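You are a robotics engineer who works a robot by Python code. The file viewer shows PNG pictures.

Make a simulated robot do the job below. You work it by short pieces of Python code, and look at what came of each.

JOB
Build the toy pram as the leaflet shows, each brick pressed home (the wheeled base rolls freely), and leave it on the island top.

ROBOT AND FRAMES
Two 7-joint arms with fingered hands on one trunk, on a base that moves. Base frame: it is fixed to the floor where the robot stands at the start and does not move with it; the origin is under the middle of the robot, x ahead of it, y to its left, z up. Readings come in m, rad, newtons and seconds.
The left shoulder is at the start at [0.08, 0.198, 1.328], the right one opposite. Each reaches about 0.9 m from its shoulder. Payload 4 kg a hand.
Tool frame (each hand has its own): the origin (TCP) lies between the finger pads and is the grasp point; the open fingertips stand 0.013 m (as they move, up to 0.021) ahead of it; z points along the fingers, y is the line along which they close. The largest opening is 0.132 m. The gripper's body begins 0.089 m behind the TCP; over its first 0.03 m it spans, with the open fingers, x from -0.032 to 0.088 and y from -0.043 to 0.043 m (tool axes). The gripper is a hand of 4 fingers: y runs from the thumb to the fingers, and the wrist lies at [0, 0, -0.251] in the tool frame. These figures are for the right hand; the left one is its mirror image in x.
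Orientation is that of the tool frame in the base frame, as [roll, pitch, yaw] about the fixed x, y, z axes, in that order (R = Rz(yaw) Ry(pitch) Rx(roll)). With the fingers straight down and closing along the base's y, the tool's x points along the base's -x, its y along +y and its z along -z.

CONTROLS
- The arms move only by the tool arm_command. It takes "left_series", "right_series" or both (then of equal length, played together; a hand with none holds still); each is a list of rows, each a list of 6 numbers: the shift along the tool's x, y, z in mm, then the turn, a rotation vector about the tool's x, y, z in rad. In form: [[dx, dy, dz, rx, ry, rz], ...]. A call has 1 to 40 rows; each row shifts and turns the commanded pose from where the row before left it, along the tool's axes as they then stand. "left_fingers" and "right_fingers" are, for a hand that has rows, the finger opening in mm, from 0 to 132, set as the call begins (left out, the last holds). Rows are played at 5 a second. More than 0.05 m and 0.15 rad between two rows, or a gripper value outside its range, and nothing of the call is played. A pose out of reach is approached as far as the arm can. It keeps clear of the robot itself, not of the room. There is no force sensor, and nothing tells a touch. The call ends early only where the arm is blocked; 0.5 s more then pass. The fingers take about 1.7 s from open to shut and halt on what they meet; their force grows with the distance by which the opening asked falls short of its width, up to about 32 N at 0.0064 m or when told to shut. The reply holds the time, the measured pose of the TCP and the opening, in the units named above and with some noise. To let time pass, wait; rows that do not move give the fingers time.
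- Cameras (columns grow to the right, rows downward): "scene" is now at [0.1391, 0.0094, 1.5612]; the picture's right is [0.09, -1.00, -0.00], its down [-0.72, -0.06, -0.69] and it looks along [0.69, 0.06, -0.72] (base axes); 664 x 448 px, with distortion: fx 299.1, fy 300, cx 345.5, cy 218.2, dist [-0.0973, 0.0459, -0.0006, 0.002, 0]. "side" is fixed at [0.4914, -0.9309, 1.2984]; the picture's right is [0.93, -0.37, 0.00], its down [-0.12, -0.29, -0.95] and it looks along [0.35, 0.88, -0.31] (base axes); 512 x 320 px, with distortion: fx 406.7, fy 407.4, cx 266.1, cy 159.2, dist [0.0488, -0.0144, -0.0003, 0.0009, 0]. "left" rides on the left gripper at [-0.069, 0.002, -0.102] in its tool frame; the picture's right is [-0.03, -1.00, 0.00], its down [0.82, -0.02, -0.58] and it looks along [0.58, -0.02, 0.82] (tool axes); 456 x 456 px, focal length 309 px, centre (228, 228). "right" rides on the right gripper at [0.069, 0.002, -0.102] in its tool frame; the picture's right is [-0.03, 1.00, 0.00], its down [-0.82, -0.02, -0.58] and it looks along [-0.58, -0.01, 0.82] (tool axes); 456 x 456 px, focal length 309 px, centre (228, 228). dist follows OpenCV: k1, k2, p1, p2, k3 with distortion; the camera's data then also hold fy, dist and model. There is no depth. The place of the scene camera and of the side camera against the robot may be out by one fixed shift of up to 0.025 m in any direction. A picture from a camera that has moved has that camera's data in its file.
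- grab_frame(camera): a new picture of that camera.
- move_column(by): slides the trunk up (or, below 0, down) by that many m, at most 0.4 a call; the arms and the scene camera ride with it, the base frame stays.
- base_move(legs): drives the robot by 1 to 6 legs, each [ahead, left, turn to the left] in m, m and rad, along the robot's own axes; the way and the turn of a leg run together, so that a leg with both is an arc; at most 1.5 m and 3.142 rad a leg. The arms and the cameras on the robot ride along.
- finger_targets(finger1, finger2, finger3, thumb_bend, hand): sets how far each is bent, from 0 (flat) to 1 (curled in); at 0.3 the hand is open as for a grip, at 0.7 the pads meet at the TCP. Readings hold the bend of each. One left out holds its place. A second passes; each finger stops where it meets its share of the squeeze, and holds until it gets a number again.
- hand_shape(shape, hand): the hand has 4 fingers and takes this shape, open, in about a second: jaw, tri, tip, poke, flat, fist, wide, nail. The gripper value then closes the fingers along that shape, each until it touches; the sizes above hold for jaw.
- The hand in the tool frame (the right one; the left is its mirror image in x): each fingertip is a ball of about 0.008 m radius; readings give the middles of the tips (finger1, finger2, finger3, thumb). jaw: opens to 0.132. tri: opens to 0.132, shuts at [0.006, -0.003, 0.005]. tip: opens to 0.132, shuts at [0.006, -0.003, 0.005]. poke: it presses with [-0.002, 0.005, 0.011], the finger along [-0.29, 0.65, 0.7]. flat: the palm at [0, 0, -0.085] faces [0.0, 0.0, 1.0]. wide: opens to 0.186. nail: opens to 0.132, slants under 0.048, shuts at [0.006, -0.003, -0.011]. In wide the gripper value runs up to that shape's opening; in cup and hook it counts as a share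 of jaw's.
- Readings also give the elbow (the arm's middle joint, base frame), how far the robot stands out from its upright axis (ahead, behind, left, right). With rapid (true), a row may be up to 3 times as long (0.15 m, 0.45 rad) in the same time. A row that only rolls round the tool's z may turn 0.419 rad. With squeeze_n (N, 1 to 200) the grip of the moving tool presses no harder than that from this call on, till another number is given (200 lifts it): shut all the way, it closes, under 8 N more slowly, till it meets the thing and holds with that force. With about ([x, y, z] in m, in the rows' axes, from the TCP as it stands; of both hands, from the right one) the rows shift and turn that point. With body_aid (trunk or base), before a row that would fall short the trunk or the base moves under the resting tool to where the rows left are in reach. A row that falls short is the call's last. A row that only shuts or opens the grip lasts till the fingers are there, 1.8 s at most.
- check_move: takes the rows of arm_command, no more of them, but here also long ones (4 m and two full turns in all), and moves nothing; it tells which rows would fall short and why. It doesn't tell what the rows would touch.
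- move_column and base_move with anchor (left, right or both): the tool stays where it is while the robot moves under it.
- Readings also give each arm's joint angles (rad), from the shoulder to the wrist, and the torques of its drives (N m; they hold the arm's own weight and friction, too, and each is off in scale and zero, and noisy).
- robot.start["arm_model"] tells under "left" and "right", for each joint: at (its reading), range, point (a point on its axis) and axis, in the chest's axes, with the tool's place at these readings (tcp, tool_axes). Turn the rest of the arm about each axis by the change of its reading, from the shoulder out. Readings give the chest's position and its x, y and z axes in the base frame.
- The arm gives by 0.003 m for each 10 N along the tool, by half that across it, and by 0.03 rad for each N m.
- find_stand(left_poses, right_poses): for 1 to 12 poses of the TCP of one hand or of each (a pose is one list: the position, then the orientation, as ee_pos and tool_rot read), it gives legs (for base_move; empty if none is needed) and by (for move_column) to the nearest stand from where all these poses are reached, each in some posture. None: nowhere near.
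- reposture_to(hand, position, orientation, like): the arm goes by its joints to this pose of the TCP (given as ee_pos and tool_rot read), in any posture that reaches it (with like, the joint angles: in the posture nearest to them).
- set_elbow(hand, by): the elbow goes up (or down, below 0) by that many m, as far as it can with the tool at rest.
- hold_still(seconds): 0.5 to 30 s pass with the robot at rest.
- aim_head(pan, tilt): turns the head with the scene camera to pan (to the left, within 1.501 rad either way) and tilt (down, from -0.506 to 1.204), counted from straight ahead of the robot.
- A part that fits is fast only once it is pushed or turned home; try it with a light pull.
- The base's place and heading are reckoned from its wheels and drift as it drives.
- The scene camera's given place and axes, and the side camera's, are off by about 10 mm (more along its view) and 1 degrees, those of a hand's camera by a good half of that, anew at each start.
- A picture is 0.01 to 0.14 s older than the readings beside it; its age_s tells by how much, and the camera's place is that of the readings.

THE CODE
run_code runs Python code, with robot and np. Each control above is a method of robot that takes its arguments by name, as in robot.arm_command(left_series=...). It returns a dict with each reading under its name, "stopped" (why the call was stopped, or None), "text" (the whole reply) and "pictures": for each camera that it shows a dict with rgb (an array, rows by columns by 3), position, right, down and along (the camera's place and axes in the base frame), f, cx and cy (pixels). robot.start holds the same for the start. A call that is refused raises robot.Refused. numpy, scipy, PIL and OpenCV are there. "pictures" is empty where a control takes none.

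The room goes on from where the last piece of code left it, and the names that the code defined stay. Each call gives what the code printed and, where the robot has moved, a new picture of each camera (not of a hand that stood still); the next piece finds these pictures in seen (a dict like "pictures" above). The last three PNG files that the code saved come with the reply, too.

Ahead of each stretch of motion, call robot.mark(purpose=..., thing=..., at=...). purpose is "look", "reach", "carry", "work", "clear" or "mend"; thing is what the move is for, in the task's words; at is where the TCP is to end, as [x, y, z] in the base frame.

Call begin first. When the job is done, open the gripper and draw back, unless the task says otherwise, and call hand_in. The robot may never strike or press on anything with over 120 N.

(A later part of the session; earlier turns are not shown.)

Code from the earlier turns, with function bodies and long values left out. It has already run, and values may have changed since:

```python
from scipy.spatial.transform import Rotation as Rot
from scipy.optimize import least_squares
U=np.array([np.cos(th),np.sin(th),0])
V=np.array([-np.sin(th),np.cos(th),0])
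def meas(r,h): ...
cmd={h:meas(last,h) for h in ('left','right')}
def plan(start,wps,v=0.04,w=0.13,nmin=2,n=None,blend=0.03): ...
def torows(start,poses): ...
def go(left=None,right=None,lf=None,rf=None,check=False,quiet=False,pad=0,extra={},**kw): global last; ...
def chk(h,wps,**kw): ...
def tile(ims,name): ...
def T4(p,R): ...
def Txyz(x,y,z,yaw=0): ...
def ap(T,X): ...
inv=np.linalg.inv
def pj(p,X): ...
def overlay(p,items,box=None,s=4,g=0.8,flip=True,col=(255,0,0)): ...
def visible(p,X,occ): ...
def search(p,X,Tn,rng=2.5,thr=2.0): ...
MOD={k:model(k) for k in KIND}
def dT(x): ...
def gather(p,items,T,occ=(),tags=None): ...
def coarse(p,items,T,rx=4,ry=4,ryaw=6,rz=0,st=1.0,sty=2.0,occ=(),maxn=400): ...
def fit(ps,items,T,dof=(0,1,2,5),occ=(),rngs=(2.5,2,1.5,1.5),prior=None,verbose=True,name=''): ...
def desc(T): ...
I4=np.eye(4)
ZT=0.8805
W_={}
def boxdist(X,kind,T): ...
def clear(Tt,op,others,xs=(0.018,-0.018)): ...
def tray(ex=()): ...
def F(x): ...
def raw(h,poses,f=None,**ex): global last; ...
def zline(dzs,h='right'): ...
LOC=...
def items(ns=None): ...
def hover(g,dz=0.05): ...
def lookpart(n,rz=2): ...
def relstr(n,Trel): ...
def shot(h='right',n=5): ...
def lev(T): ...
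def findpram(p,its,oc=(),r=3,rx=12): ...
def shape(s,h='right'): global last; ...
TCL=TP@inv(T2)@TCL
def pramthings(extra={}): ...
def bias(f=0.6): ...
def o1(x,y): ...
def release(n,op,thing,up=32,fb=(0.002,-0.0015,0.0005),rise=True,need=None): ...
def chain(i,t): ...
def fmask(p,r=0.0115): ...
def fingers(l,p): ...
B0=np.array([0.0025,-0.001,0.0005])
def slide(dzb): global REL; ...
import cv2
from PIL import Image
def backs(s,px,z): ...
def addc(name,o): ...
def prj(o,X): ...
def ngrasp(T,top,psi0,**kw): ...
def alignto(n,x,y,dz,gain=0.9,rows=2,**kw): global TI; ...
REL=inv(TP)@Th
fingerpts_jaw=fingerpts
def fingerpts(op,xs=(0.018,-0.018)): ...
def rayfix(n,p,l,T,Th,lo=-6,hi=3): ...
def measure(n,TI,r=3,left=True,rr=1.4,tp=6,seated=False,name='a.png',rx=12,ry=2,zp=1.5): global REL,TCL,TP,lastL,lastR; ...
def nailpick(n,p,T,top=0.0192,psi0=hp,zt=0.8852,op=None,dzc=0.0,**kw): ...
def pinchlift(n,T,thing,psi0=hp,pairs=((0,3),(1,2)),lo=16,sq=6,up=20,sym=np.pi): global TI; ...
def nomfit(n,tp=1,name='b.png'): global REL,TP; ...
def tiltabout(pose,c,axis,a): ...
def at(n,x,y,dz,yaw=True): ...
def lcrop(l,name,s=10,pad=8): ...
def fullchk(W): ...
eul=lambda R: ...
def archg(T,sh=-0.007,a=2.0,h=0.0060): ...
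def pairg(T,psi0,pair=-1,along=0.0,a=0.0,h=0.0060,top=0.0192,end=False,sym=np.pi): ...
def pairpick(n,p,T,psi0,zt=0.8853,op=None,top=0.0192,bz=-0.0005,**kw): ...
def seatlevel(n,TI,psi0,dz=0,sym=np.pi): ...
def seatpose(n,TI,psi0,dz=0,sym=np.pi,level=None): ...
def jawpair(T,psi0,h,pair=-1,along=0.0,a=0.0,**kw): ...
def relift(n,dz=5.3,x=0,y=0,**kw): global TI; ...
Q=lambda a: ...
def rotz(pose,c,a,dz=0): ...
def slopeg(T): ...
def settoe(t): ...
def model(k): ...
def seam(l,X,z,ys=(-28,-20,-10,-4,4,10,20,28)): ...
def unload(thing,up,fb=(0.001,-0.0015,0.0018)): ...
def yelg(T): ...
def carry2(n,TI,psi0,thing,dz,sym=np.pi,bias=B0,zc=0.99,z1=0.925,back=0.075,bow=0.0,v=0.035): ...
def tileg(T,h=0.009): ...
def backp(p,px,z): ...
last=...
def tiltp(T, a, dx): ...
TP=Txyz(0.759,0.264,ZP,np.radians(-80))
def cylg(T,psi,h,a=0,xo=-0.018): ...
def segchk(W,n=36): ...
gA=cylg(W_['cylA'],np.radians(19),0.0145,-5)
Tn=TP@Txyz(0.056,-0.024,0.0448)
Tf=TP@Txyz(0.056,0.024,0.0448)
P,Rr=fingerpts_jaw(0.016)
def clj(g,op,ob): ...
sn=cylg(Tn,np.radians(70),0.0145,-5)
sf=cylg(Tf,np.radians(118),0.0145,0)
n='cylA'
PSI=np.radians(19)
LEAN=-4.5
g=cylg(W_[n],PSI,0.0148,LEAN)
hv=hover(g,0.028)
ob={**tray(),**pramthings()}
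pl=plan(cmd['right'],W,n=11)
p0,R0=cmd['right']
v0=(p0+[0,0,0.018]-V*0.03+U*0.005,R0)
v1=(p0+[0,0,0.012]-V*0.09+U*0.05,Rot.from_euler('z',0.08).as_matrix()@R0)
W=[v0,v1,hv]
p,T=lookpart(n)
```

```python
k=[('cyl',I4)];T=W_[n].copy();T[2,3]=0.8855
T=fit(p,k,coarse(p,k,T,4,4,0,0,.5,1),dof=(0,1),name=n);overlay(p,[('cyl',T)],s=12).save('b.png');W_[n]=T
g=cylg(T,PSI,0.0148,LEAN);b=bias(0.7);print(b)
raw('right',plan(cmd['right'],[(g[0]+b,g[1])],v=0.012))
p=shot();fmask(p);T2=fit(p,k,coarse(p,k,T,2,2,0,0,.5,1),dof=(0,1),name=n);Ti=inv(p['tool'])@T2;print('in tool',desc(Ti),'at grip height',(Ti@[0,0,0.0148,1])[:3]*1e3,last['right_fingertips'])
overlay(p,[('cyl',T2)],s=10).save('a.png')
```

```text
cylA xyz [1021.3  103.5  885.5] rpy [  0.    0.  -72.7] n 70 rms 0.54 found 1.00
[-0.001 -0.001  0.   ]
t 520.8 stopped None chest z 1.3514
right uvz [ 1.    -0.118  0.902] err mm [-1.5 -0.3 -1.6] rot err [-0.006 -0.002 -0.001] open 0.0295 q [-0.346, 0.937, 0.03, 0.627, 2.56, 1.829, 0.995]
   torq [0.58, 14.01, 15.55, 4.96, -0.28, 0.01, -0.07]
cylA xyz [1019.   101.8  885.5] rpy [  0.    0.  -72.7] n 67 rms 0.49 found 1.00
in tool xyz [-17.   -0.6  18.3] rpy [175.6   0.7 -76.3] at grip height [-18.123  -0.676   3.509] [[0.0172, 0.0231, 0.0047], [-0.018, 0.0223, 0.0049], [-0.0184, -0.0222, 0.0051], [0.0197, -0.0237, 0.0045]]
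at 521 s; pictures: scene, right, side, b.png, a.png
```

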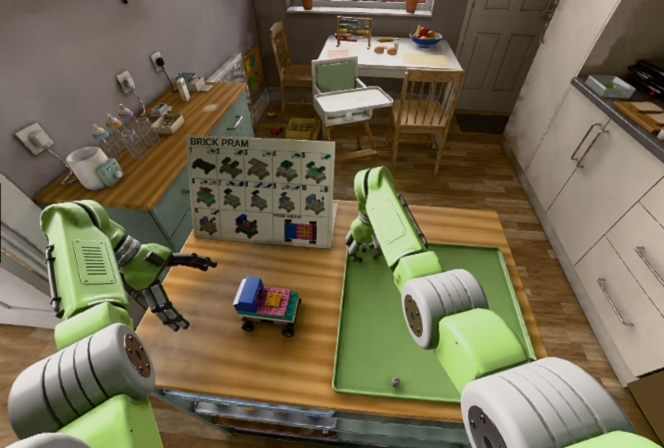

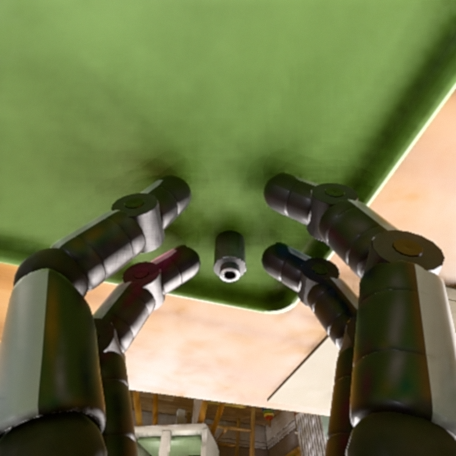

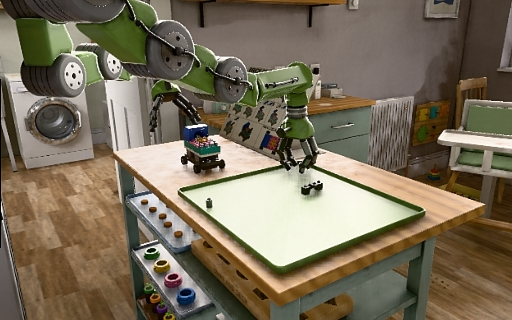

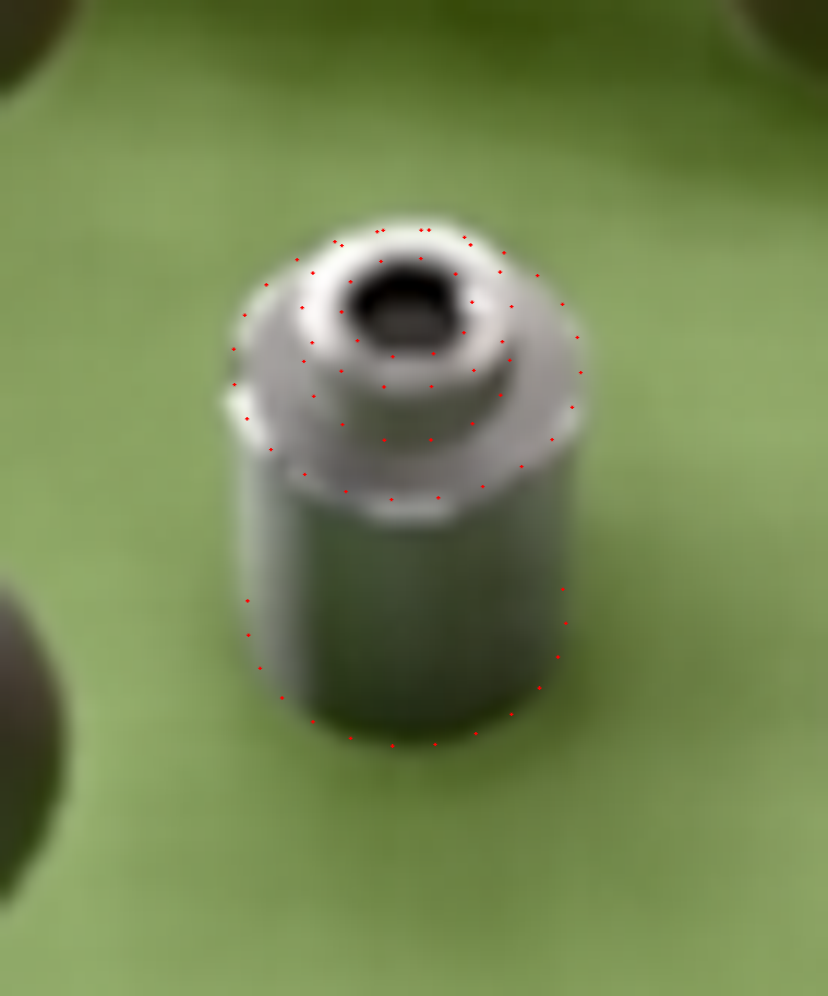

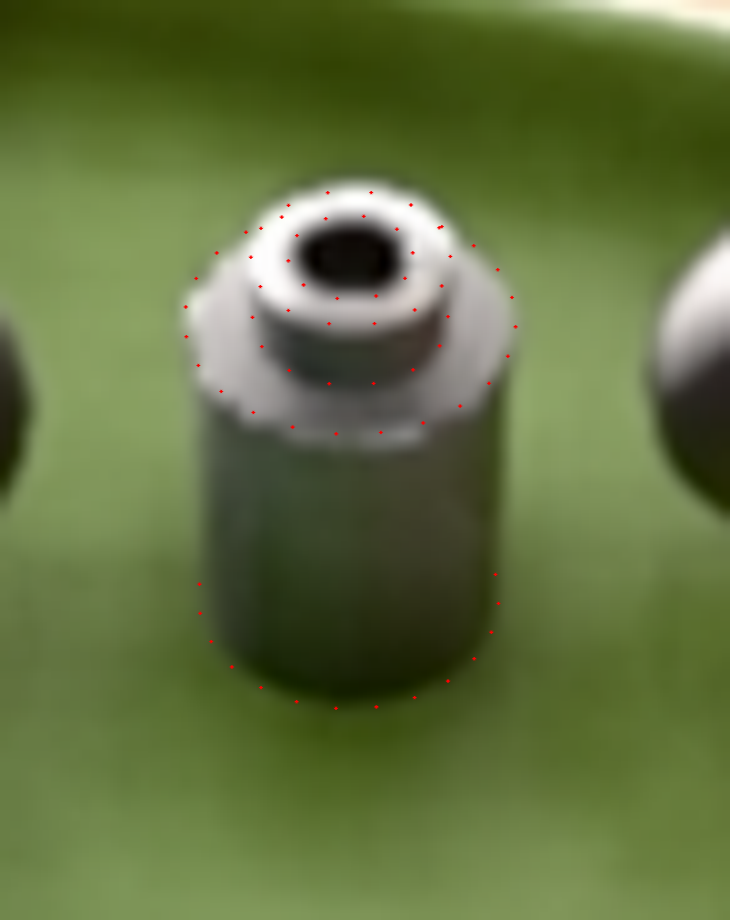

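```python
raw('right',zline([2.0,2.2,2.2]),f=0,squeeze_n=20);print(last['right_fingertips'],last['right_bend'])
p=shot();fmask(p);T3=fit(p,k,coarse(p,k,T2,2,2,0,0,.5,1),dof=(0,1),name=n);TI=inv(p['tool'])@T3;print('in tool',desc(TI),'at grip height',(TI@[0,0,0.015,1])[:3]*1e3)
T4_=fit(p,k,T3,dof=(0,1,2,3,4),name='free');print(desc(inv(p['tool'])@T4_))
overlay(p,[('cyl',T3)],s=10).save('a.png')
```

```text
t 521.8 stopped None chest z 1.3514
right uvz [ 1.001 -0.116  0.906] err mm [-1.4  1.  -0.6] rot err [-0.006 -0.002 -0.001] open 0.0071 q [-0.346, 0.934, 0.035, 0.63, 2.557, 1.838, 0.991]
   torq [0.91, 13.27, 16.2, 5.16, -0.4, 0.13, -0.1]
[[0.0179, 0.0121, 0.0055], [-0.0179, 0.0147, 0.006], [-0.0183, -0.0152, 0.0057], [0.019, -0.0103, 0.0048]] [0.68, 0.66, 0.65, 0.69]
cylA xyz [1020.7  103.3  885.5] rpy [  0.    0.  -72.7] n 59 rms 0.46 found 1.00
in tool xyz [-18.2  -1.2  21.6] rpy [175.6   0.7 -76.3] at grip height [-19.356  -1.303   6.617]
free xyz [1019.2  102.2  887.6] rpy [  0.8  -0.5 -72.7] n 59 rms 0.41 found 1.00
xyz [-16.5  -1.4  19.4] rpy [176.5   1.2 -76.4]
at 522 s; pictures: scene, right, side, a.png
```

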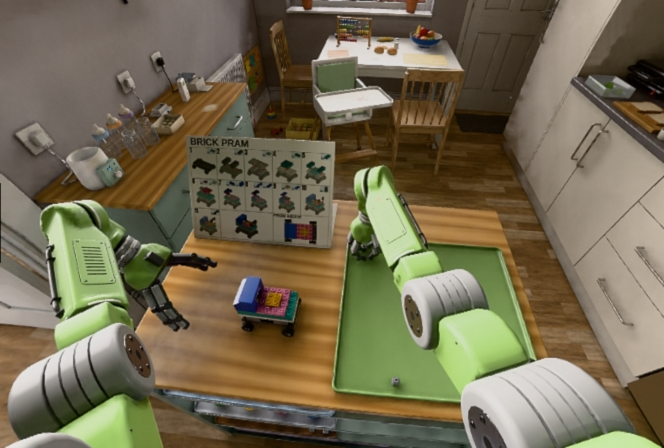

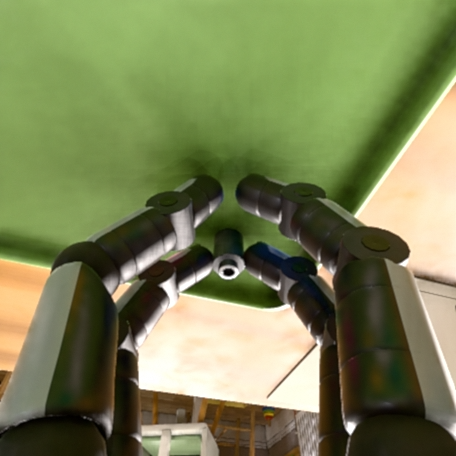

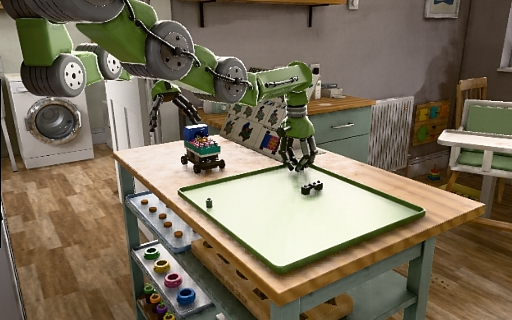

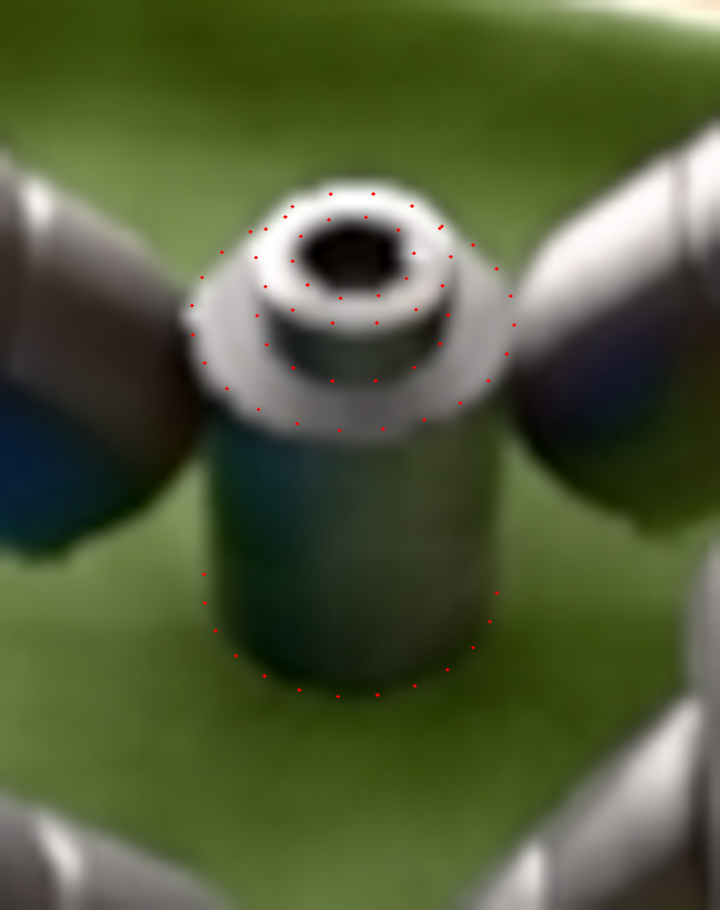

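```python
cl_=ap(inv(TP),TCL[:3,3][None])[0]*1e3;print('left cam in pram',cl_)
for Y in (-24,24):
    print(Y,'visible above z',cl_[2]+(89.6-cl_[2])*(56-cl_[0])/(-16-cl_[0]),'Y at hood front/back',cl_[1]+(Y-cl_[1])*(-16-cl_[0])/(56-cl_[0]),cl_[1]+(Y-cl_[1])*(-64-cl_[0])/(56-cl_[0]))
m=model('cyl');print(set(m['tag']));print(np.round(np.c_[np.hypot(m['X'][:,0],m['X'][:,1]),m['X'][:,2]]*1e3,2)[::6].tolist())
```

```text
left cam in pram [-271.758  -21.331  127.08 ]
-24 visible above z 79.04864373452054 Y at hood front/back -23.413699780428484 -23.022832967380808
24 visible above z 79.04864373452054 Y at hood front/back 14.041929156974554 7.403215261624247
{np.int64(0), np.int64(1), np.int64(3), np.int64(4), np.int64(5)}
[[7.7, 19.2], [7.7, 19.2], [7.7, 19.2], [7.7, 19.2], [7.7, 0.0], [7.7, 0.0], [7.7, 0.0], [7.7, 0.0], [4.55, 22.9], [4.55, 22.9], [4.55, 22.9], [2.85, 22.9], [4.55, 19.2], [4.55, 19.2], [4.55, 19.2]]
at 522 s; pictures: none, as the robot has not moved
```

```python
LEVEL=False
TI[:3,3]=np.array([-0.0177,-0.0012,0.0209])
# first round brick goes to the near corner, the second to the far one
LOC['cylA'],LOC['cylB']=Txyz(0.056,-0.024,0.0448),Txyz(0.056,0.024,0.0448)
SYM=2*np.pi/360
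t=seatpose(n,TI,np.radians(75),0.038,SYM);t=(t[0]+B0*0.6,t[1]);p0,R0=cmd['right']
mid=Rot.from_matrix(R0)*Rot.from_rotvec(Rot.from_matrix(R0.T@t[1]).as_rotvec()*0.6)
W=[(p0+[0,0,0.025]-U*0.004,R0),(np.r_[(p0*0.4+t[0]*0.6)[:2],t[0][2]-0.005]-V*0.02,mid.as_matrix()),t]
print(chk('right',W,v=0.035,blend=0.015))
pl=plan(cmd['right'],W,n=40,v=0.035,blend=0.015);ob={**tray([n]),**pramthings()};print(min(clear(T4(*q),0.016,ob)[0] for q in pl))
robot.mark(purpose='carry',thing='black round brick',at=F(t[0]-[0,0,0.038]))
go(right=W,v=0.035,blend=0.015);print(last['right_fingertips'])
TI0=TI.copy();TI=measure(n,TI,rx=4,tp=3)
```

```text
(11, 'every row is in reach')
(38.2, 'pink')
t 524.6 stopped None chest z 1.3531
right uvz [0.766 0.027 1.011] err mm [-1.4  0.4 -3.6] rot err [-0.008 -0.006 -0.001] open 0.0029 q [-0.773, 0.157, 0.949, 0.976, 2.016, 2.705, -0.113]
[[0.0175, 0.004, 0.004], [-0.0183, 0.011, 0.0043], [-0.0185, -0.0143, 0.0031], [0.0189, -0.0036, 0.0043]]
R only: dXYZ [-1.04  2.64 36.19] rot [ 0.22 -0.53 -0.31]
   joint n [862, 49, 823, 14] found [0.75, 0.98, 0.98, 1.0] rms 0.30
JOINT: dXYZ [-0.34  2.55 36.88] rot [ 0.24 -0.52 -0.25] | in tool xyz [-18.5  -2.2  19.2] rpy [175.6   0.7 -76.3] | pram xyz [757.8 264.  911.9] rpy [  0.    0.  -78.8]
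at 525 s; pictures: scene, right, side, a.png
```

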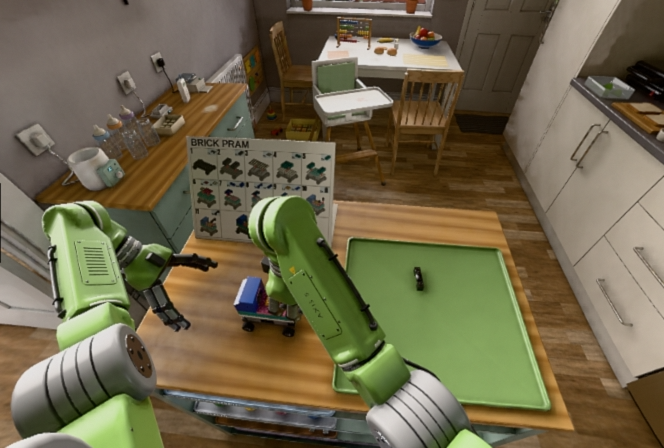

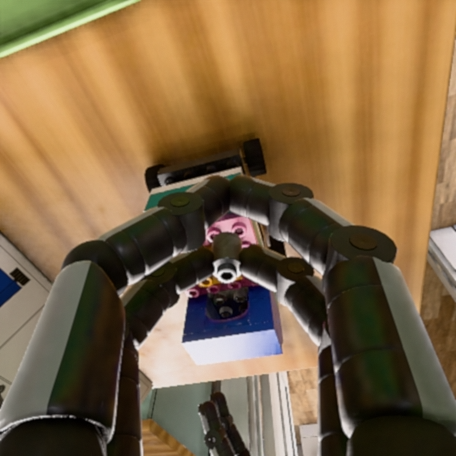

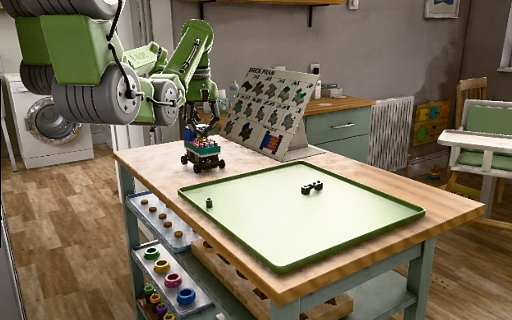

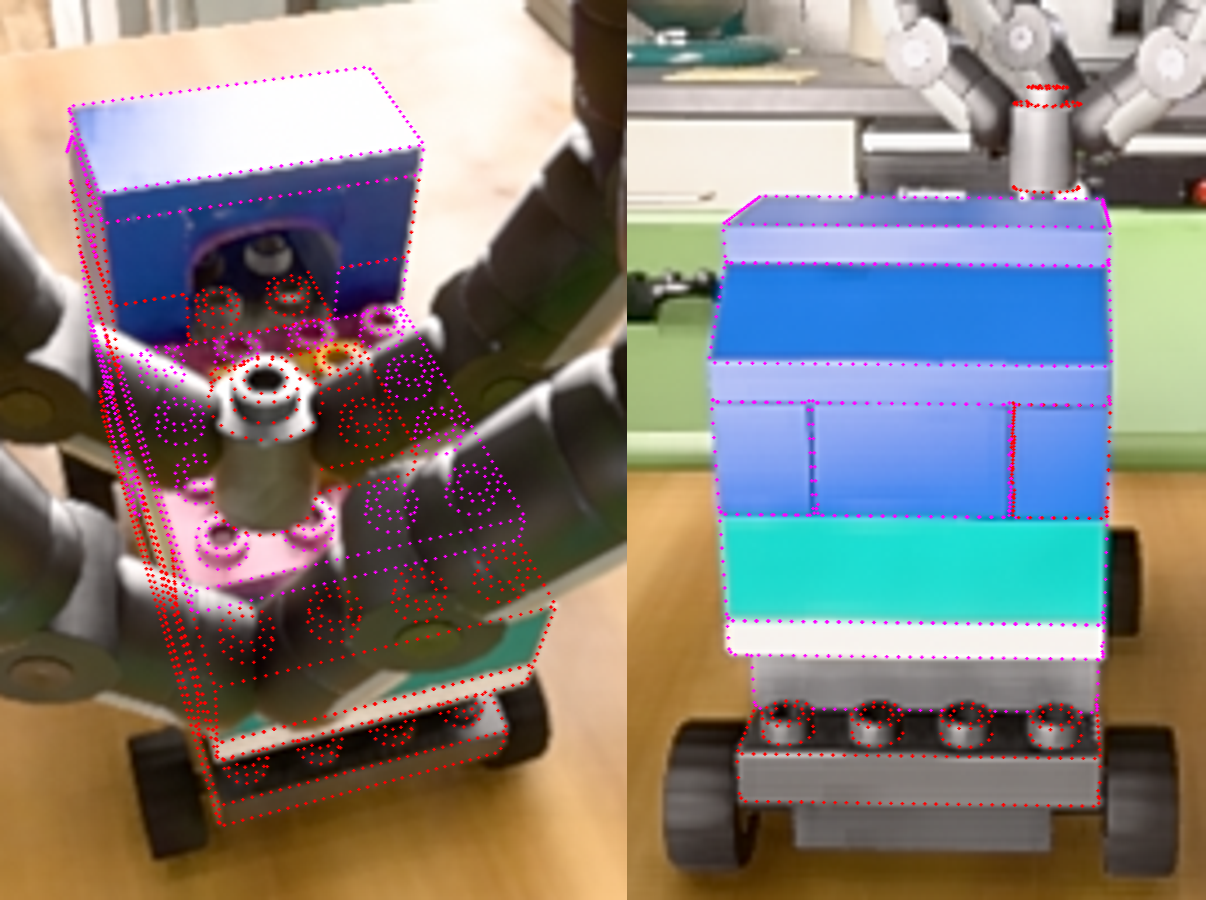

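```python
p=lastR;l=lastL;Th=TP@REL
def zoom(pic,c,r,s,circ=(),g=0.6,pts=None):
    q=pj(pic,np.array([c]))[0];a=np.round(q-r).astype(int);im=np.clip(pic['rgb'][a[1]:a[1]+2*r,a[0]:a[0]+2*r],0,255)
    im=(255*(im/255)**g).astype(np.uint8);im=np.array(Image.fromarray(im).resize((2*r*s,2*r*s),Image.BICUBIC))
    for X,rad in circ:
        u=pj(pic,np.array([X]))[0];d=np.linalg.norm(X-pic['position']);cv2.circle(im,tuple(int(x) for x in ((u+.5-a)*s)),int(rad*pic['f']/((X-pic['position'])@pic['_R'][:,2])*s),(0,255,255),1,cv2.LINE_AA)
    if pts is not None:
        for u in pj(pic,pts): cv2.circle(im,tuple(int(x) for x in ((u+.5-a)*s)),1,(255,0,0),-1)
    return Image.fromarray(im[::-1,::-1])
tips=ap(p['tool'],p['tips']);c=ap(Th,np.array([[0,0,0.012]]))[0];Xc=ap(Th,MOD['cyl']['X'])
tile([zoom(p,c,50,8,[(t,0.008) for t in tips],pts=Xc),zoom(l,c,25,16,[(t,0.008) for t in tips],pts=Xc)],'b.png')
r_=robot.grab_frame(camera='right');print(r_.keys(), r_.get('right_fingertips'))
```

```text
dict_keys(['stopped', 'text', 'taken', 'pictures']) None
at 525 s; pictures: b.png
```

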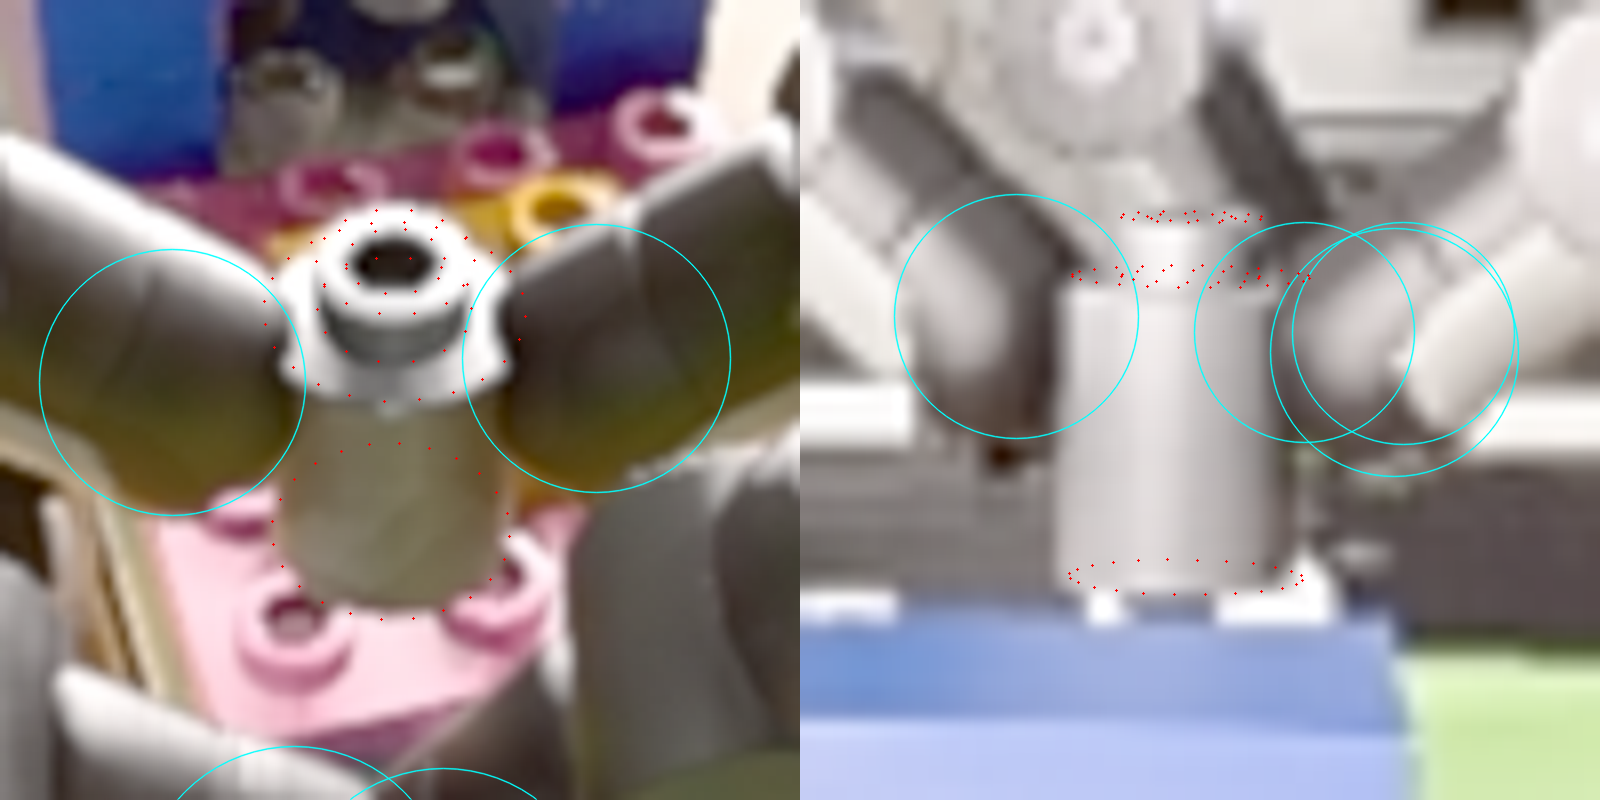

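```python
def cylpts(pic,T,r=0.0077,zs=(0.0015,0.0175)):
    o=ap(inv(T),np.array([pic['position']]))[0];az=np.arctan2(o[1],o[0]);D=np.hypot(o[0],o[1]);X=[];Tn=[]
    for rad,z0,z1,m in ((r,zs[0],zs[1],12),(0.00455,0.0203,0.022,2)):
        for s in (1,-1):
            a=az+s*np.arccos(min(rad/D,1))
            for z in np.linspace(z0,z1,m): X.append([rad*np.cos(a),rad*np.sin(a),z]);Tn.append([0,0,1.])
    return np.array(X),np.array(Tn)
def fmask2(p,pic=None,grow=0.0005):
    pic=pic or p;m=np.zeros((456,456),np.uint8)
    for i,t in enumerate(p['tips']):
        ch=chain(i,t)
        for k_,(A,B_) in enumerate(zip(ch[:-1],ch[1:])):
            for f in np.linspace(0,1,12):
                X=ap(p['tool'],(A+(B_-A)*f)[None]);dep=((X-pic['position'])@pic['_R'])[0,2];u,v=pj(pic,X)[0]
                cv2.circle(m,(int(u*8),int(v*8)),int(8*(grow+(0.008+0.004*f**2 if k_==0 else 0.0125))*pic['f']/dep),1,-1,8,3)
    return m>0
def cylfit(pics,T,occ,pri=(0,0,0,1,1),rngs=(2,1.5,1.25,1.25),T0=None,ws=(1,1.5),rayprior=None):
    T0=T.copy() if T0 is None else T0
    for rg in rngs:
        dat=[]
        for pic,w0 in zip(pics,ws):
            X,Tn=gather(pic,[('cyl',I4)],T,occ);Xs,Ts=cylpts(pic,T);v=visible(pic,ap(T,Xs),[(MOD[k],L) for k,L in occ]);X=np.vstack([X,Xs[v]]);Tn=np.vstack([Tn,Ts[v]])
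            q,nn,w=search(pic,ap(T,X),Tn@T[:3,:3].T,rg);dat.append((pic,X,q,nn,w*w0))
        def f(x):
            T2=T@dT(np.r_[x,0]);E=inv(T0)@T2
            return np.concatenate([((pj(pic,ap(T2,X))-q)*nn).sum(1)*w for pic,X,q,nn,w in dat]+[np.r_[E[:3,3]*1e3,Rot.from_matrix(E[:3,:3]).as_rotvec()[:2]*100]*np.array(pri)])
        r=least_squares(f,np.zeros(5),loss='soft_l1',f_scale=0.7);T=T@dT(np.r_[r.x,0])
    print('   cyl n',[len(d[1]) for d in dat],'rms %.2f'%np.sqrt(np.mean(r.fun**2)));return T,dat
def showc(pics,T,dat,name='b.png',its=None):
    ims=[]
    for pic,(pp,X,q,nn,w),r,s in zip(pics,dat,(50,25),(8,16)):
        Xp,_=gather(pic,items(),TP,[('cyl',T)]);ims.append(zoom(pic,ap(T,np.array([[0,0,0.008]]))[0],r,s,pts=np.vstack([ap(T,X),ap(TP,Xp)]),g=0.8))
    tile(ims,name)
p['mask']=fmask2(p);l.pop('mask',None)
oc=[(a,TP@L) for a,L in items()]
for Tg in (Th,Th@Txyz(0,0,-0.001)):
    Tc_,dat=cylfit([p,l],Tg,oc);print(relstr(n,inv(TP)@Tc_),'in tool',desc(inv(p['tool'])@Tc_))
showc([p,l],Tc_,dat)
Tr,_=cylfit([p],Tc_,oc);print('right only',relstr(n,inv(TP)@Tr))
```

```text
cyl n [59, 95] rms 0.68
dXYZ [-0.68  2.73 36.63] rot [ 0.81 -0.12 -0.25] in tool xyz [-18.9  -2.3  19.5] rpy [176.3   1.  -76.4]
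   cyl n [60, 95] rms 0.69
dXYZ [-0.71  2.74 36.62] rot [ 0.84 -0.05 -0.25] in tool xyz [-18.9  -2.3  19.5] rpy [176.3   1.  -76.4]
   cyl n [59] rms 0.43
right only dXYZ [-0.27  2.67 37.04] rot [ 1.01 -0.13 -0.25]
at 525 s; pictures: b.png
```

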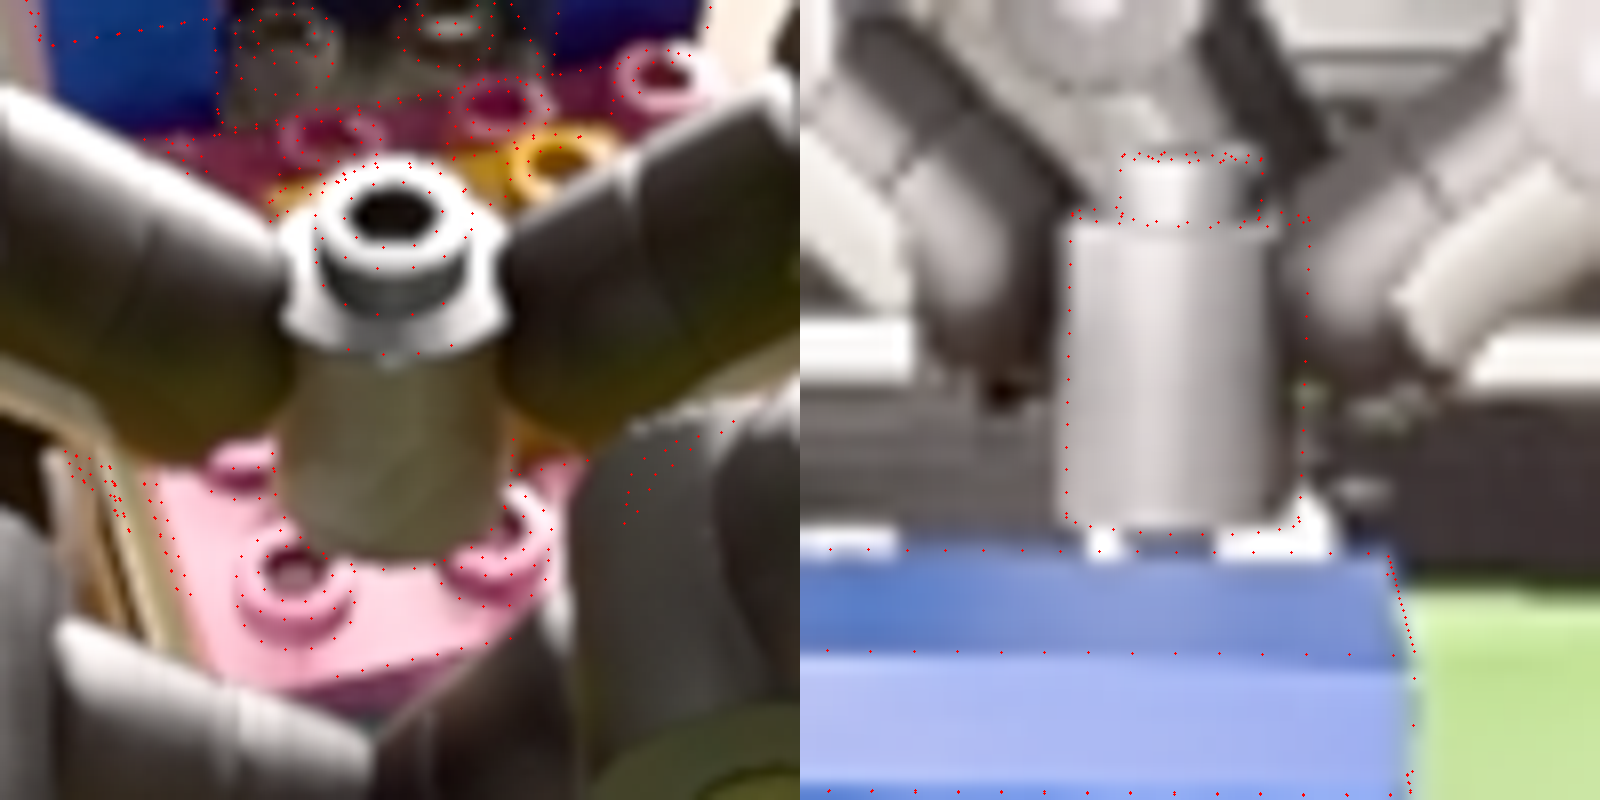

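```python
TI=inv(p['tool'])@Tc_;REL=inv(TP)@Tc_;TI1=TI.copy()
def cmeas(name='a.png',zp=3,rx=3,seated=False):
    global TP,TI,REL,lastR
    p=shot();p['mask']=fmask2(p,grow=0.001);Tg=p['tool']@TI if not seated else TP@LOC[n];oc=[('cyl',Tg)]
    T=findpram(p,items(),oc,2,rx);T=fit(p,items(),T,dof=range(6),occ=oc,prior=(0,0,.5,2,2,0),name='pram')
    if seated: Tg=T@LOC[n]
    p['mask']=fmask2(p,grow=0.0003);ocp=[(a,T@L) for a,L in items()]
    Th,dat=cylfit([p],Tg,ocp,pri=(0,0,zp,1,1));Tf_,_=cylfit([p],Th,ocp,pri=(0,0,0,1,1))
    # local check of the pram near the seat
    keep=p['mask'].copy();p['mask']=fmask2(p,grow=0.001);X,Tn=gather(p,items(),T,[('cyl',Th)]);v=np.linalg.norm(X-LOC[n][:3,3],axis=1)<0.035;X=X[v];Tn=Tn[v]
    q,nn,w=search(p,ap(T,X),Tn@T[:3,:3].T,1.5);r=least_squares(lambda x:((pj(p,ap(T@dT([x[0],x[1],0,0,0,0]),X))-q)*nn).sum(1)*w,np.zeros(2),loss='cauchy',f_scale=.5);p['mask']=keep
    REL=inv(T)@Th;TI=inv(p['tool'])@Th;TP=lev(T);TP[:3,3]+=(T@LOC[n])[:3,3]-(TP@LOC[n])[:3,3];lastR=p
    print('CYL:',relstr(n,REL),'| free',relstr(n,inv(T)@Tf_),'| local pram shift',np.round(r.x,2),len(X),'| in tool',desc(TI))
    Xp,_=gather(p,items(),T,[('cyl',Th)]);c=ap(Th,np.array([[0,0,0.004]]))[0]
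    tile([zoom(p,c,50,8,pts=np.vstack([ap(Th,dat[0][1]),ap(T,Xp)]),g=0.75),zoom(p,c,50,8,g=0.75)],name)
t=at(n,0,0,6.0);t=(t[0]-np.array([0,0,0.002]),t[1])  # arrives with less sag going down
t=at(n,0,0,6.0)
print(min(clear(T4(*q),0.010,pramthings())[0] for q in plan((meas(last,'right')[0],cmd['right'][1]),[(t[0]+meas(last,'right')[0]-cmd['right'][0],t[1])],n=10)))
t=(t[0]-[0,0,0.0015],t[1])
raw('right',plan(cmd['right'],[(t[0]+[0,0,0.012],t[1]),t],v=0.012,blend=0.008));print(last['right_fingertips']);cmeas()
```

```text
(8.7, 'pink')
t 526.1 stopped None chest z 1.3531
right uvz [0.764 0.027 0.981] err mm [-1.   1.1 -2. ] rot err [-0.008 -0.005 -0.003] open 0.0029 q [-0.777, 0.154, 0.833, 1.061, 2.096, 2.613, -0.031]
   torq [1.12, 9.01, 16.15, 5.29, -0.24, 0.24, -0.12]
[[0.0175, 0.004, 0.004], [-0.0183, 0.011, 0.0043], [-0.0185, -0.0143, 0.0031], [0.0189, -0.0036, 0.0043]]
pram xyz [758.6 265.7 911.3] rpy [  0.1  -0.1 -78.9] n 1138 rms 0.48 found 0.86
   cyl n [62] rms 0.44
   cyl n [62] rms 0.43
CYL: dXYZ [ 1.16 -0.41  6.63] rot [ 0.56  0.07 -0.25] | free dXYZ [ 2.09 -0.73  7.58] rot [ 0.46  0.13 -0.25] | local pram shift [ 0.19 -0.07] 106 | in tool xyz [-18.8  -2.2  19.4] rpy [176.2   0.9 -76.4]
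at 526 s; pictures: scene, right, side, a.png
```

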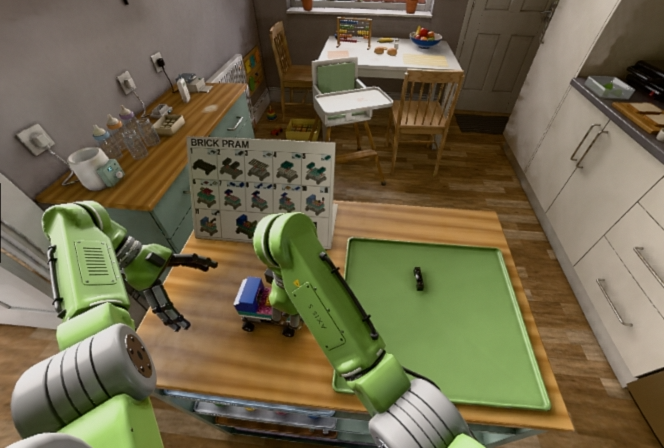

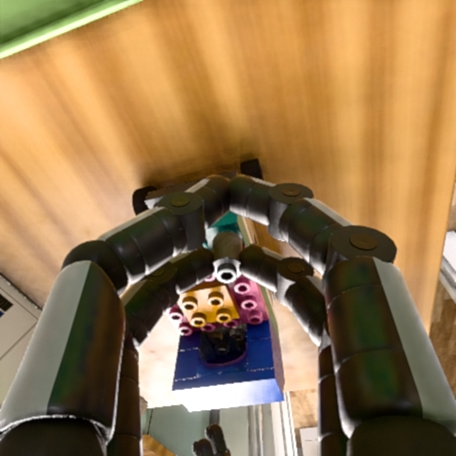

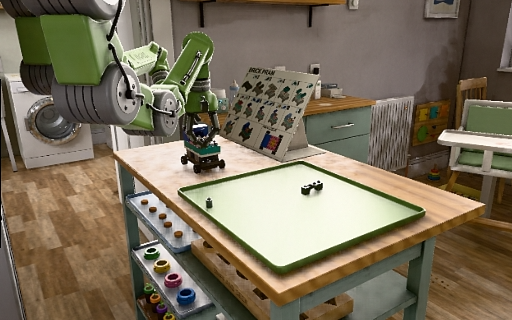

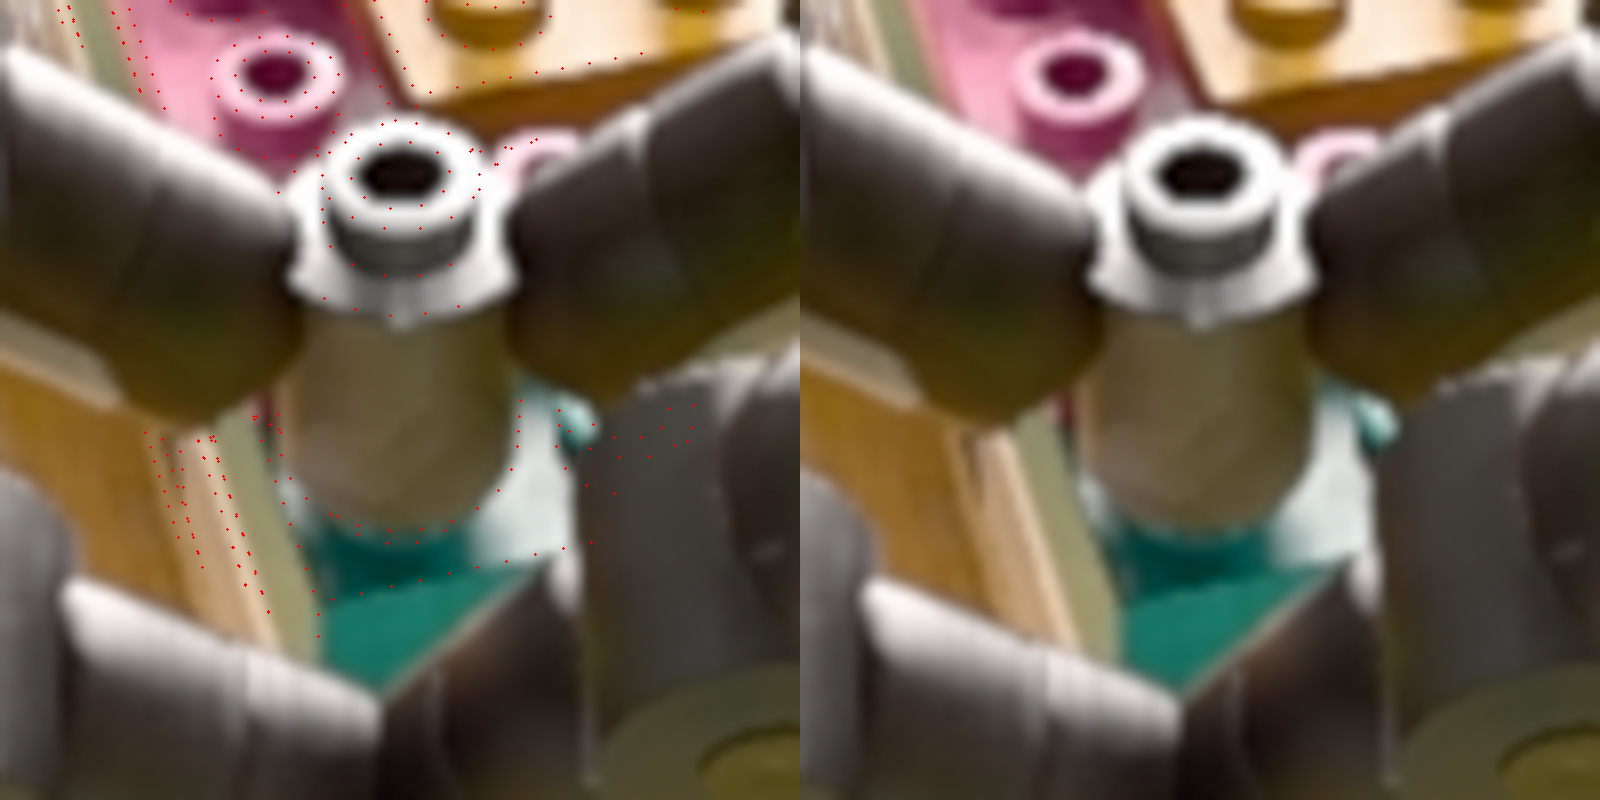

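```python
t=at(n,0.3,0,5.0);raw('right',plan(cmd['right'],[t],n=2));cmeas()
```

```text
t 526.8 stopped None chest z 1.3531
right uvz [0.764 0.027 0.98 ] err mm [-1.1  0.3 -1.5] rot err [-0.009 -0.003 -0.003] open 0.0029 q [-0.775, 0.155, 0.826, 1.063, 2.101, 2.606, -0.026]
   torq [0.58, 9.39, 15.69, 5.12, -0.21, 0.12, -0.11]
pram xyz [758.2 265.5 911.4] rpy [ -0.   -0.2 -78.9] n 1151 rms 0.50 found 0.87
   cyl n [62] rms 0.45
   cyl n [62] rms 0.41
CYL: dXYZ [1.2  0.03 5.38] rot [ 0.57  0.06 -0.19] | free dXYZ [ 2.13 -0.29  6.34] rot [ 0.53  0.11 -0.19] | local pram shift [ 0.25 -0.04] 107 | in tool xyz [-18.7  -2.2  19.3] rpy [176.2   0.9 -76.4]
at 527 s; pictures: scene, side, a.png
```

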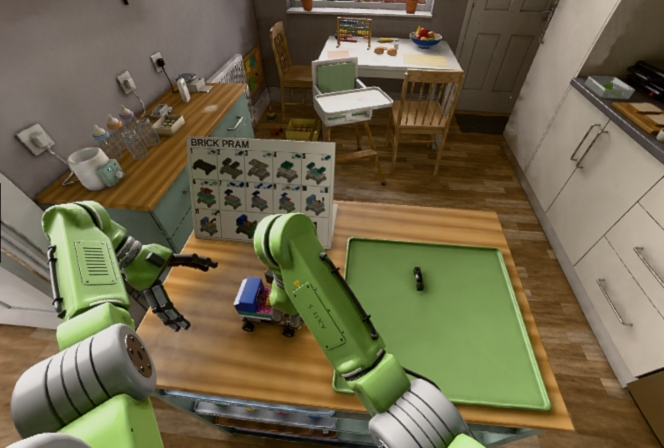

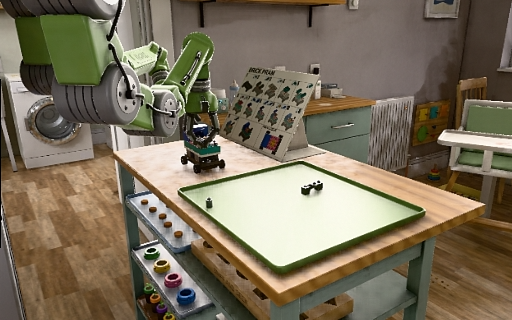

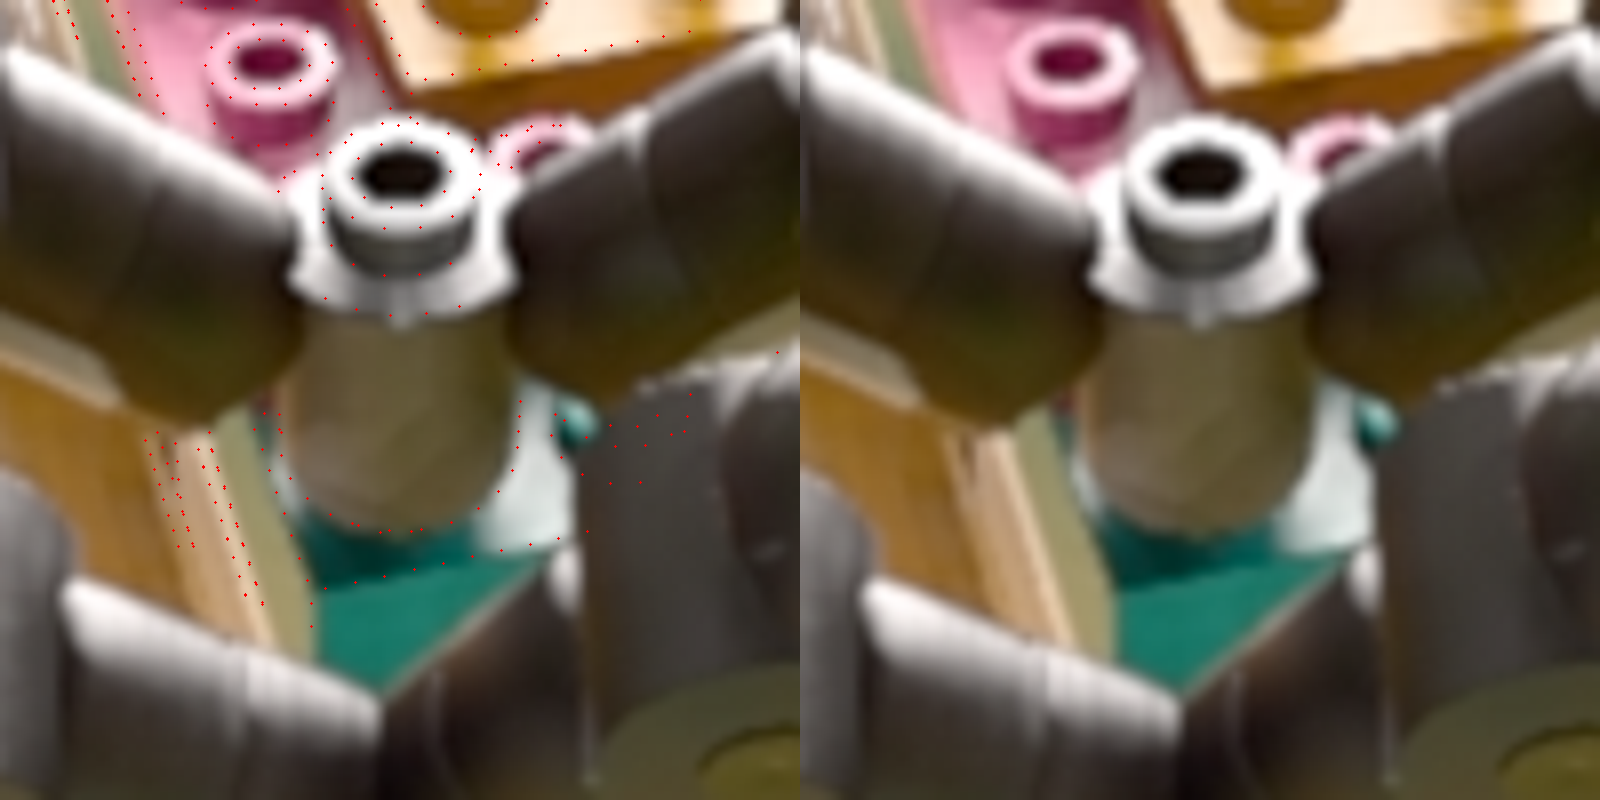

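```python
t=at(n,-0.5,0,5.1);raw('right',plan(cmd['right'],[t],n=2));cmeas()
```

```text
t 527.9 stopped None chest z 1.3531
right uvz [0.765 0.028 0.979] err mm [-0.5 -0.5 -1.9] rot err [-0.007 -0.004 -0.003] open 0.003 q [-0.778, 0.164, 0.817, 1.061, 2.107, 2.601, -0.019]
   torq [0.79, 8.93, 15.13, 5.3, -0.23, 0.19, -0.07]
pram xyz [758.3 265.3 911.1] rpy [  0.   -0.2 -78.9] n 1140 rms 0.49 found 0.88
   cyl n [62] rms 0.43
   cyl n [62] rms 0.43
CYL: dXYZ [0.23 0.35 5.12] rot [ 0.4   0.03 -0.17] | free dXYZ [1.02 0.08 5.91] rot [ 0.25  0.05 -0.17] | local pram shift [ 0.23 -0.09] 105 | in tool xyz [-18.6  -2.2  19.2] rpy [176.    0.8 -76.4]
at 528 s; pictures: scene, side, a.png
```

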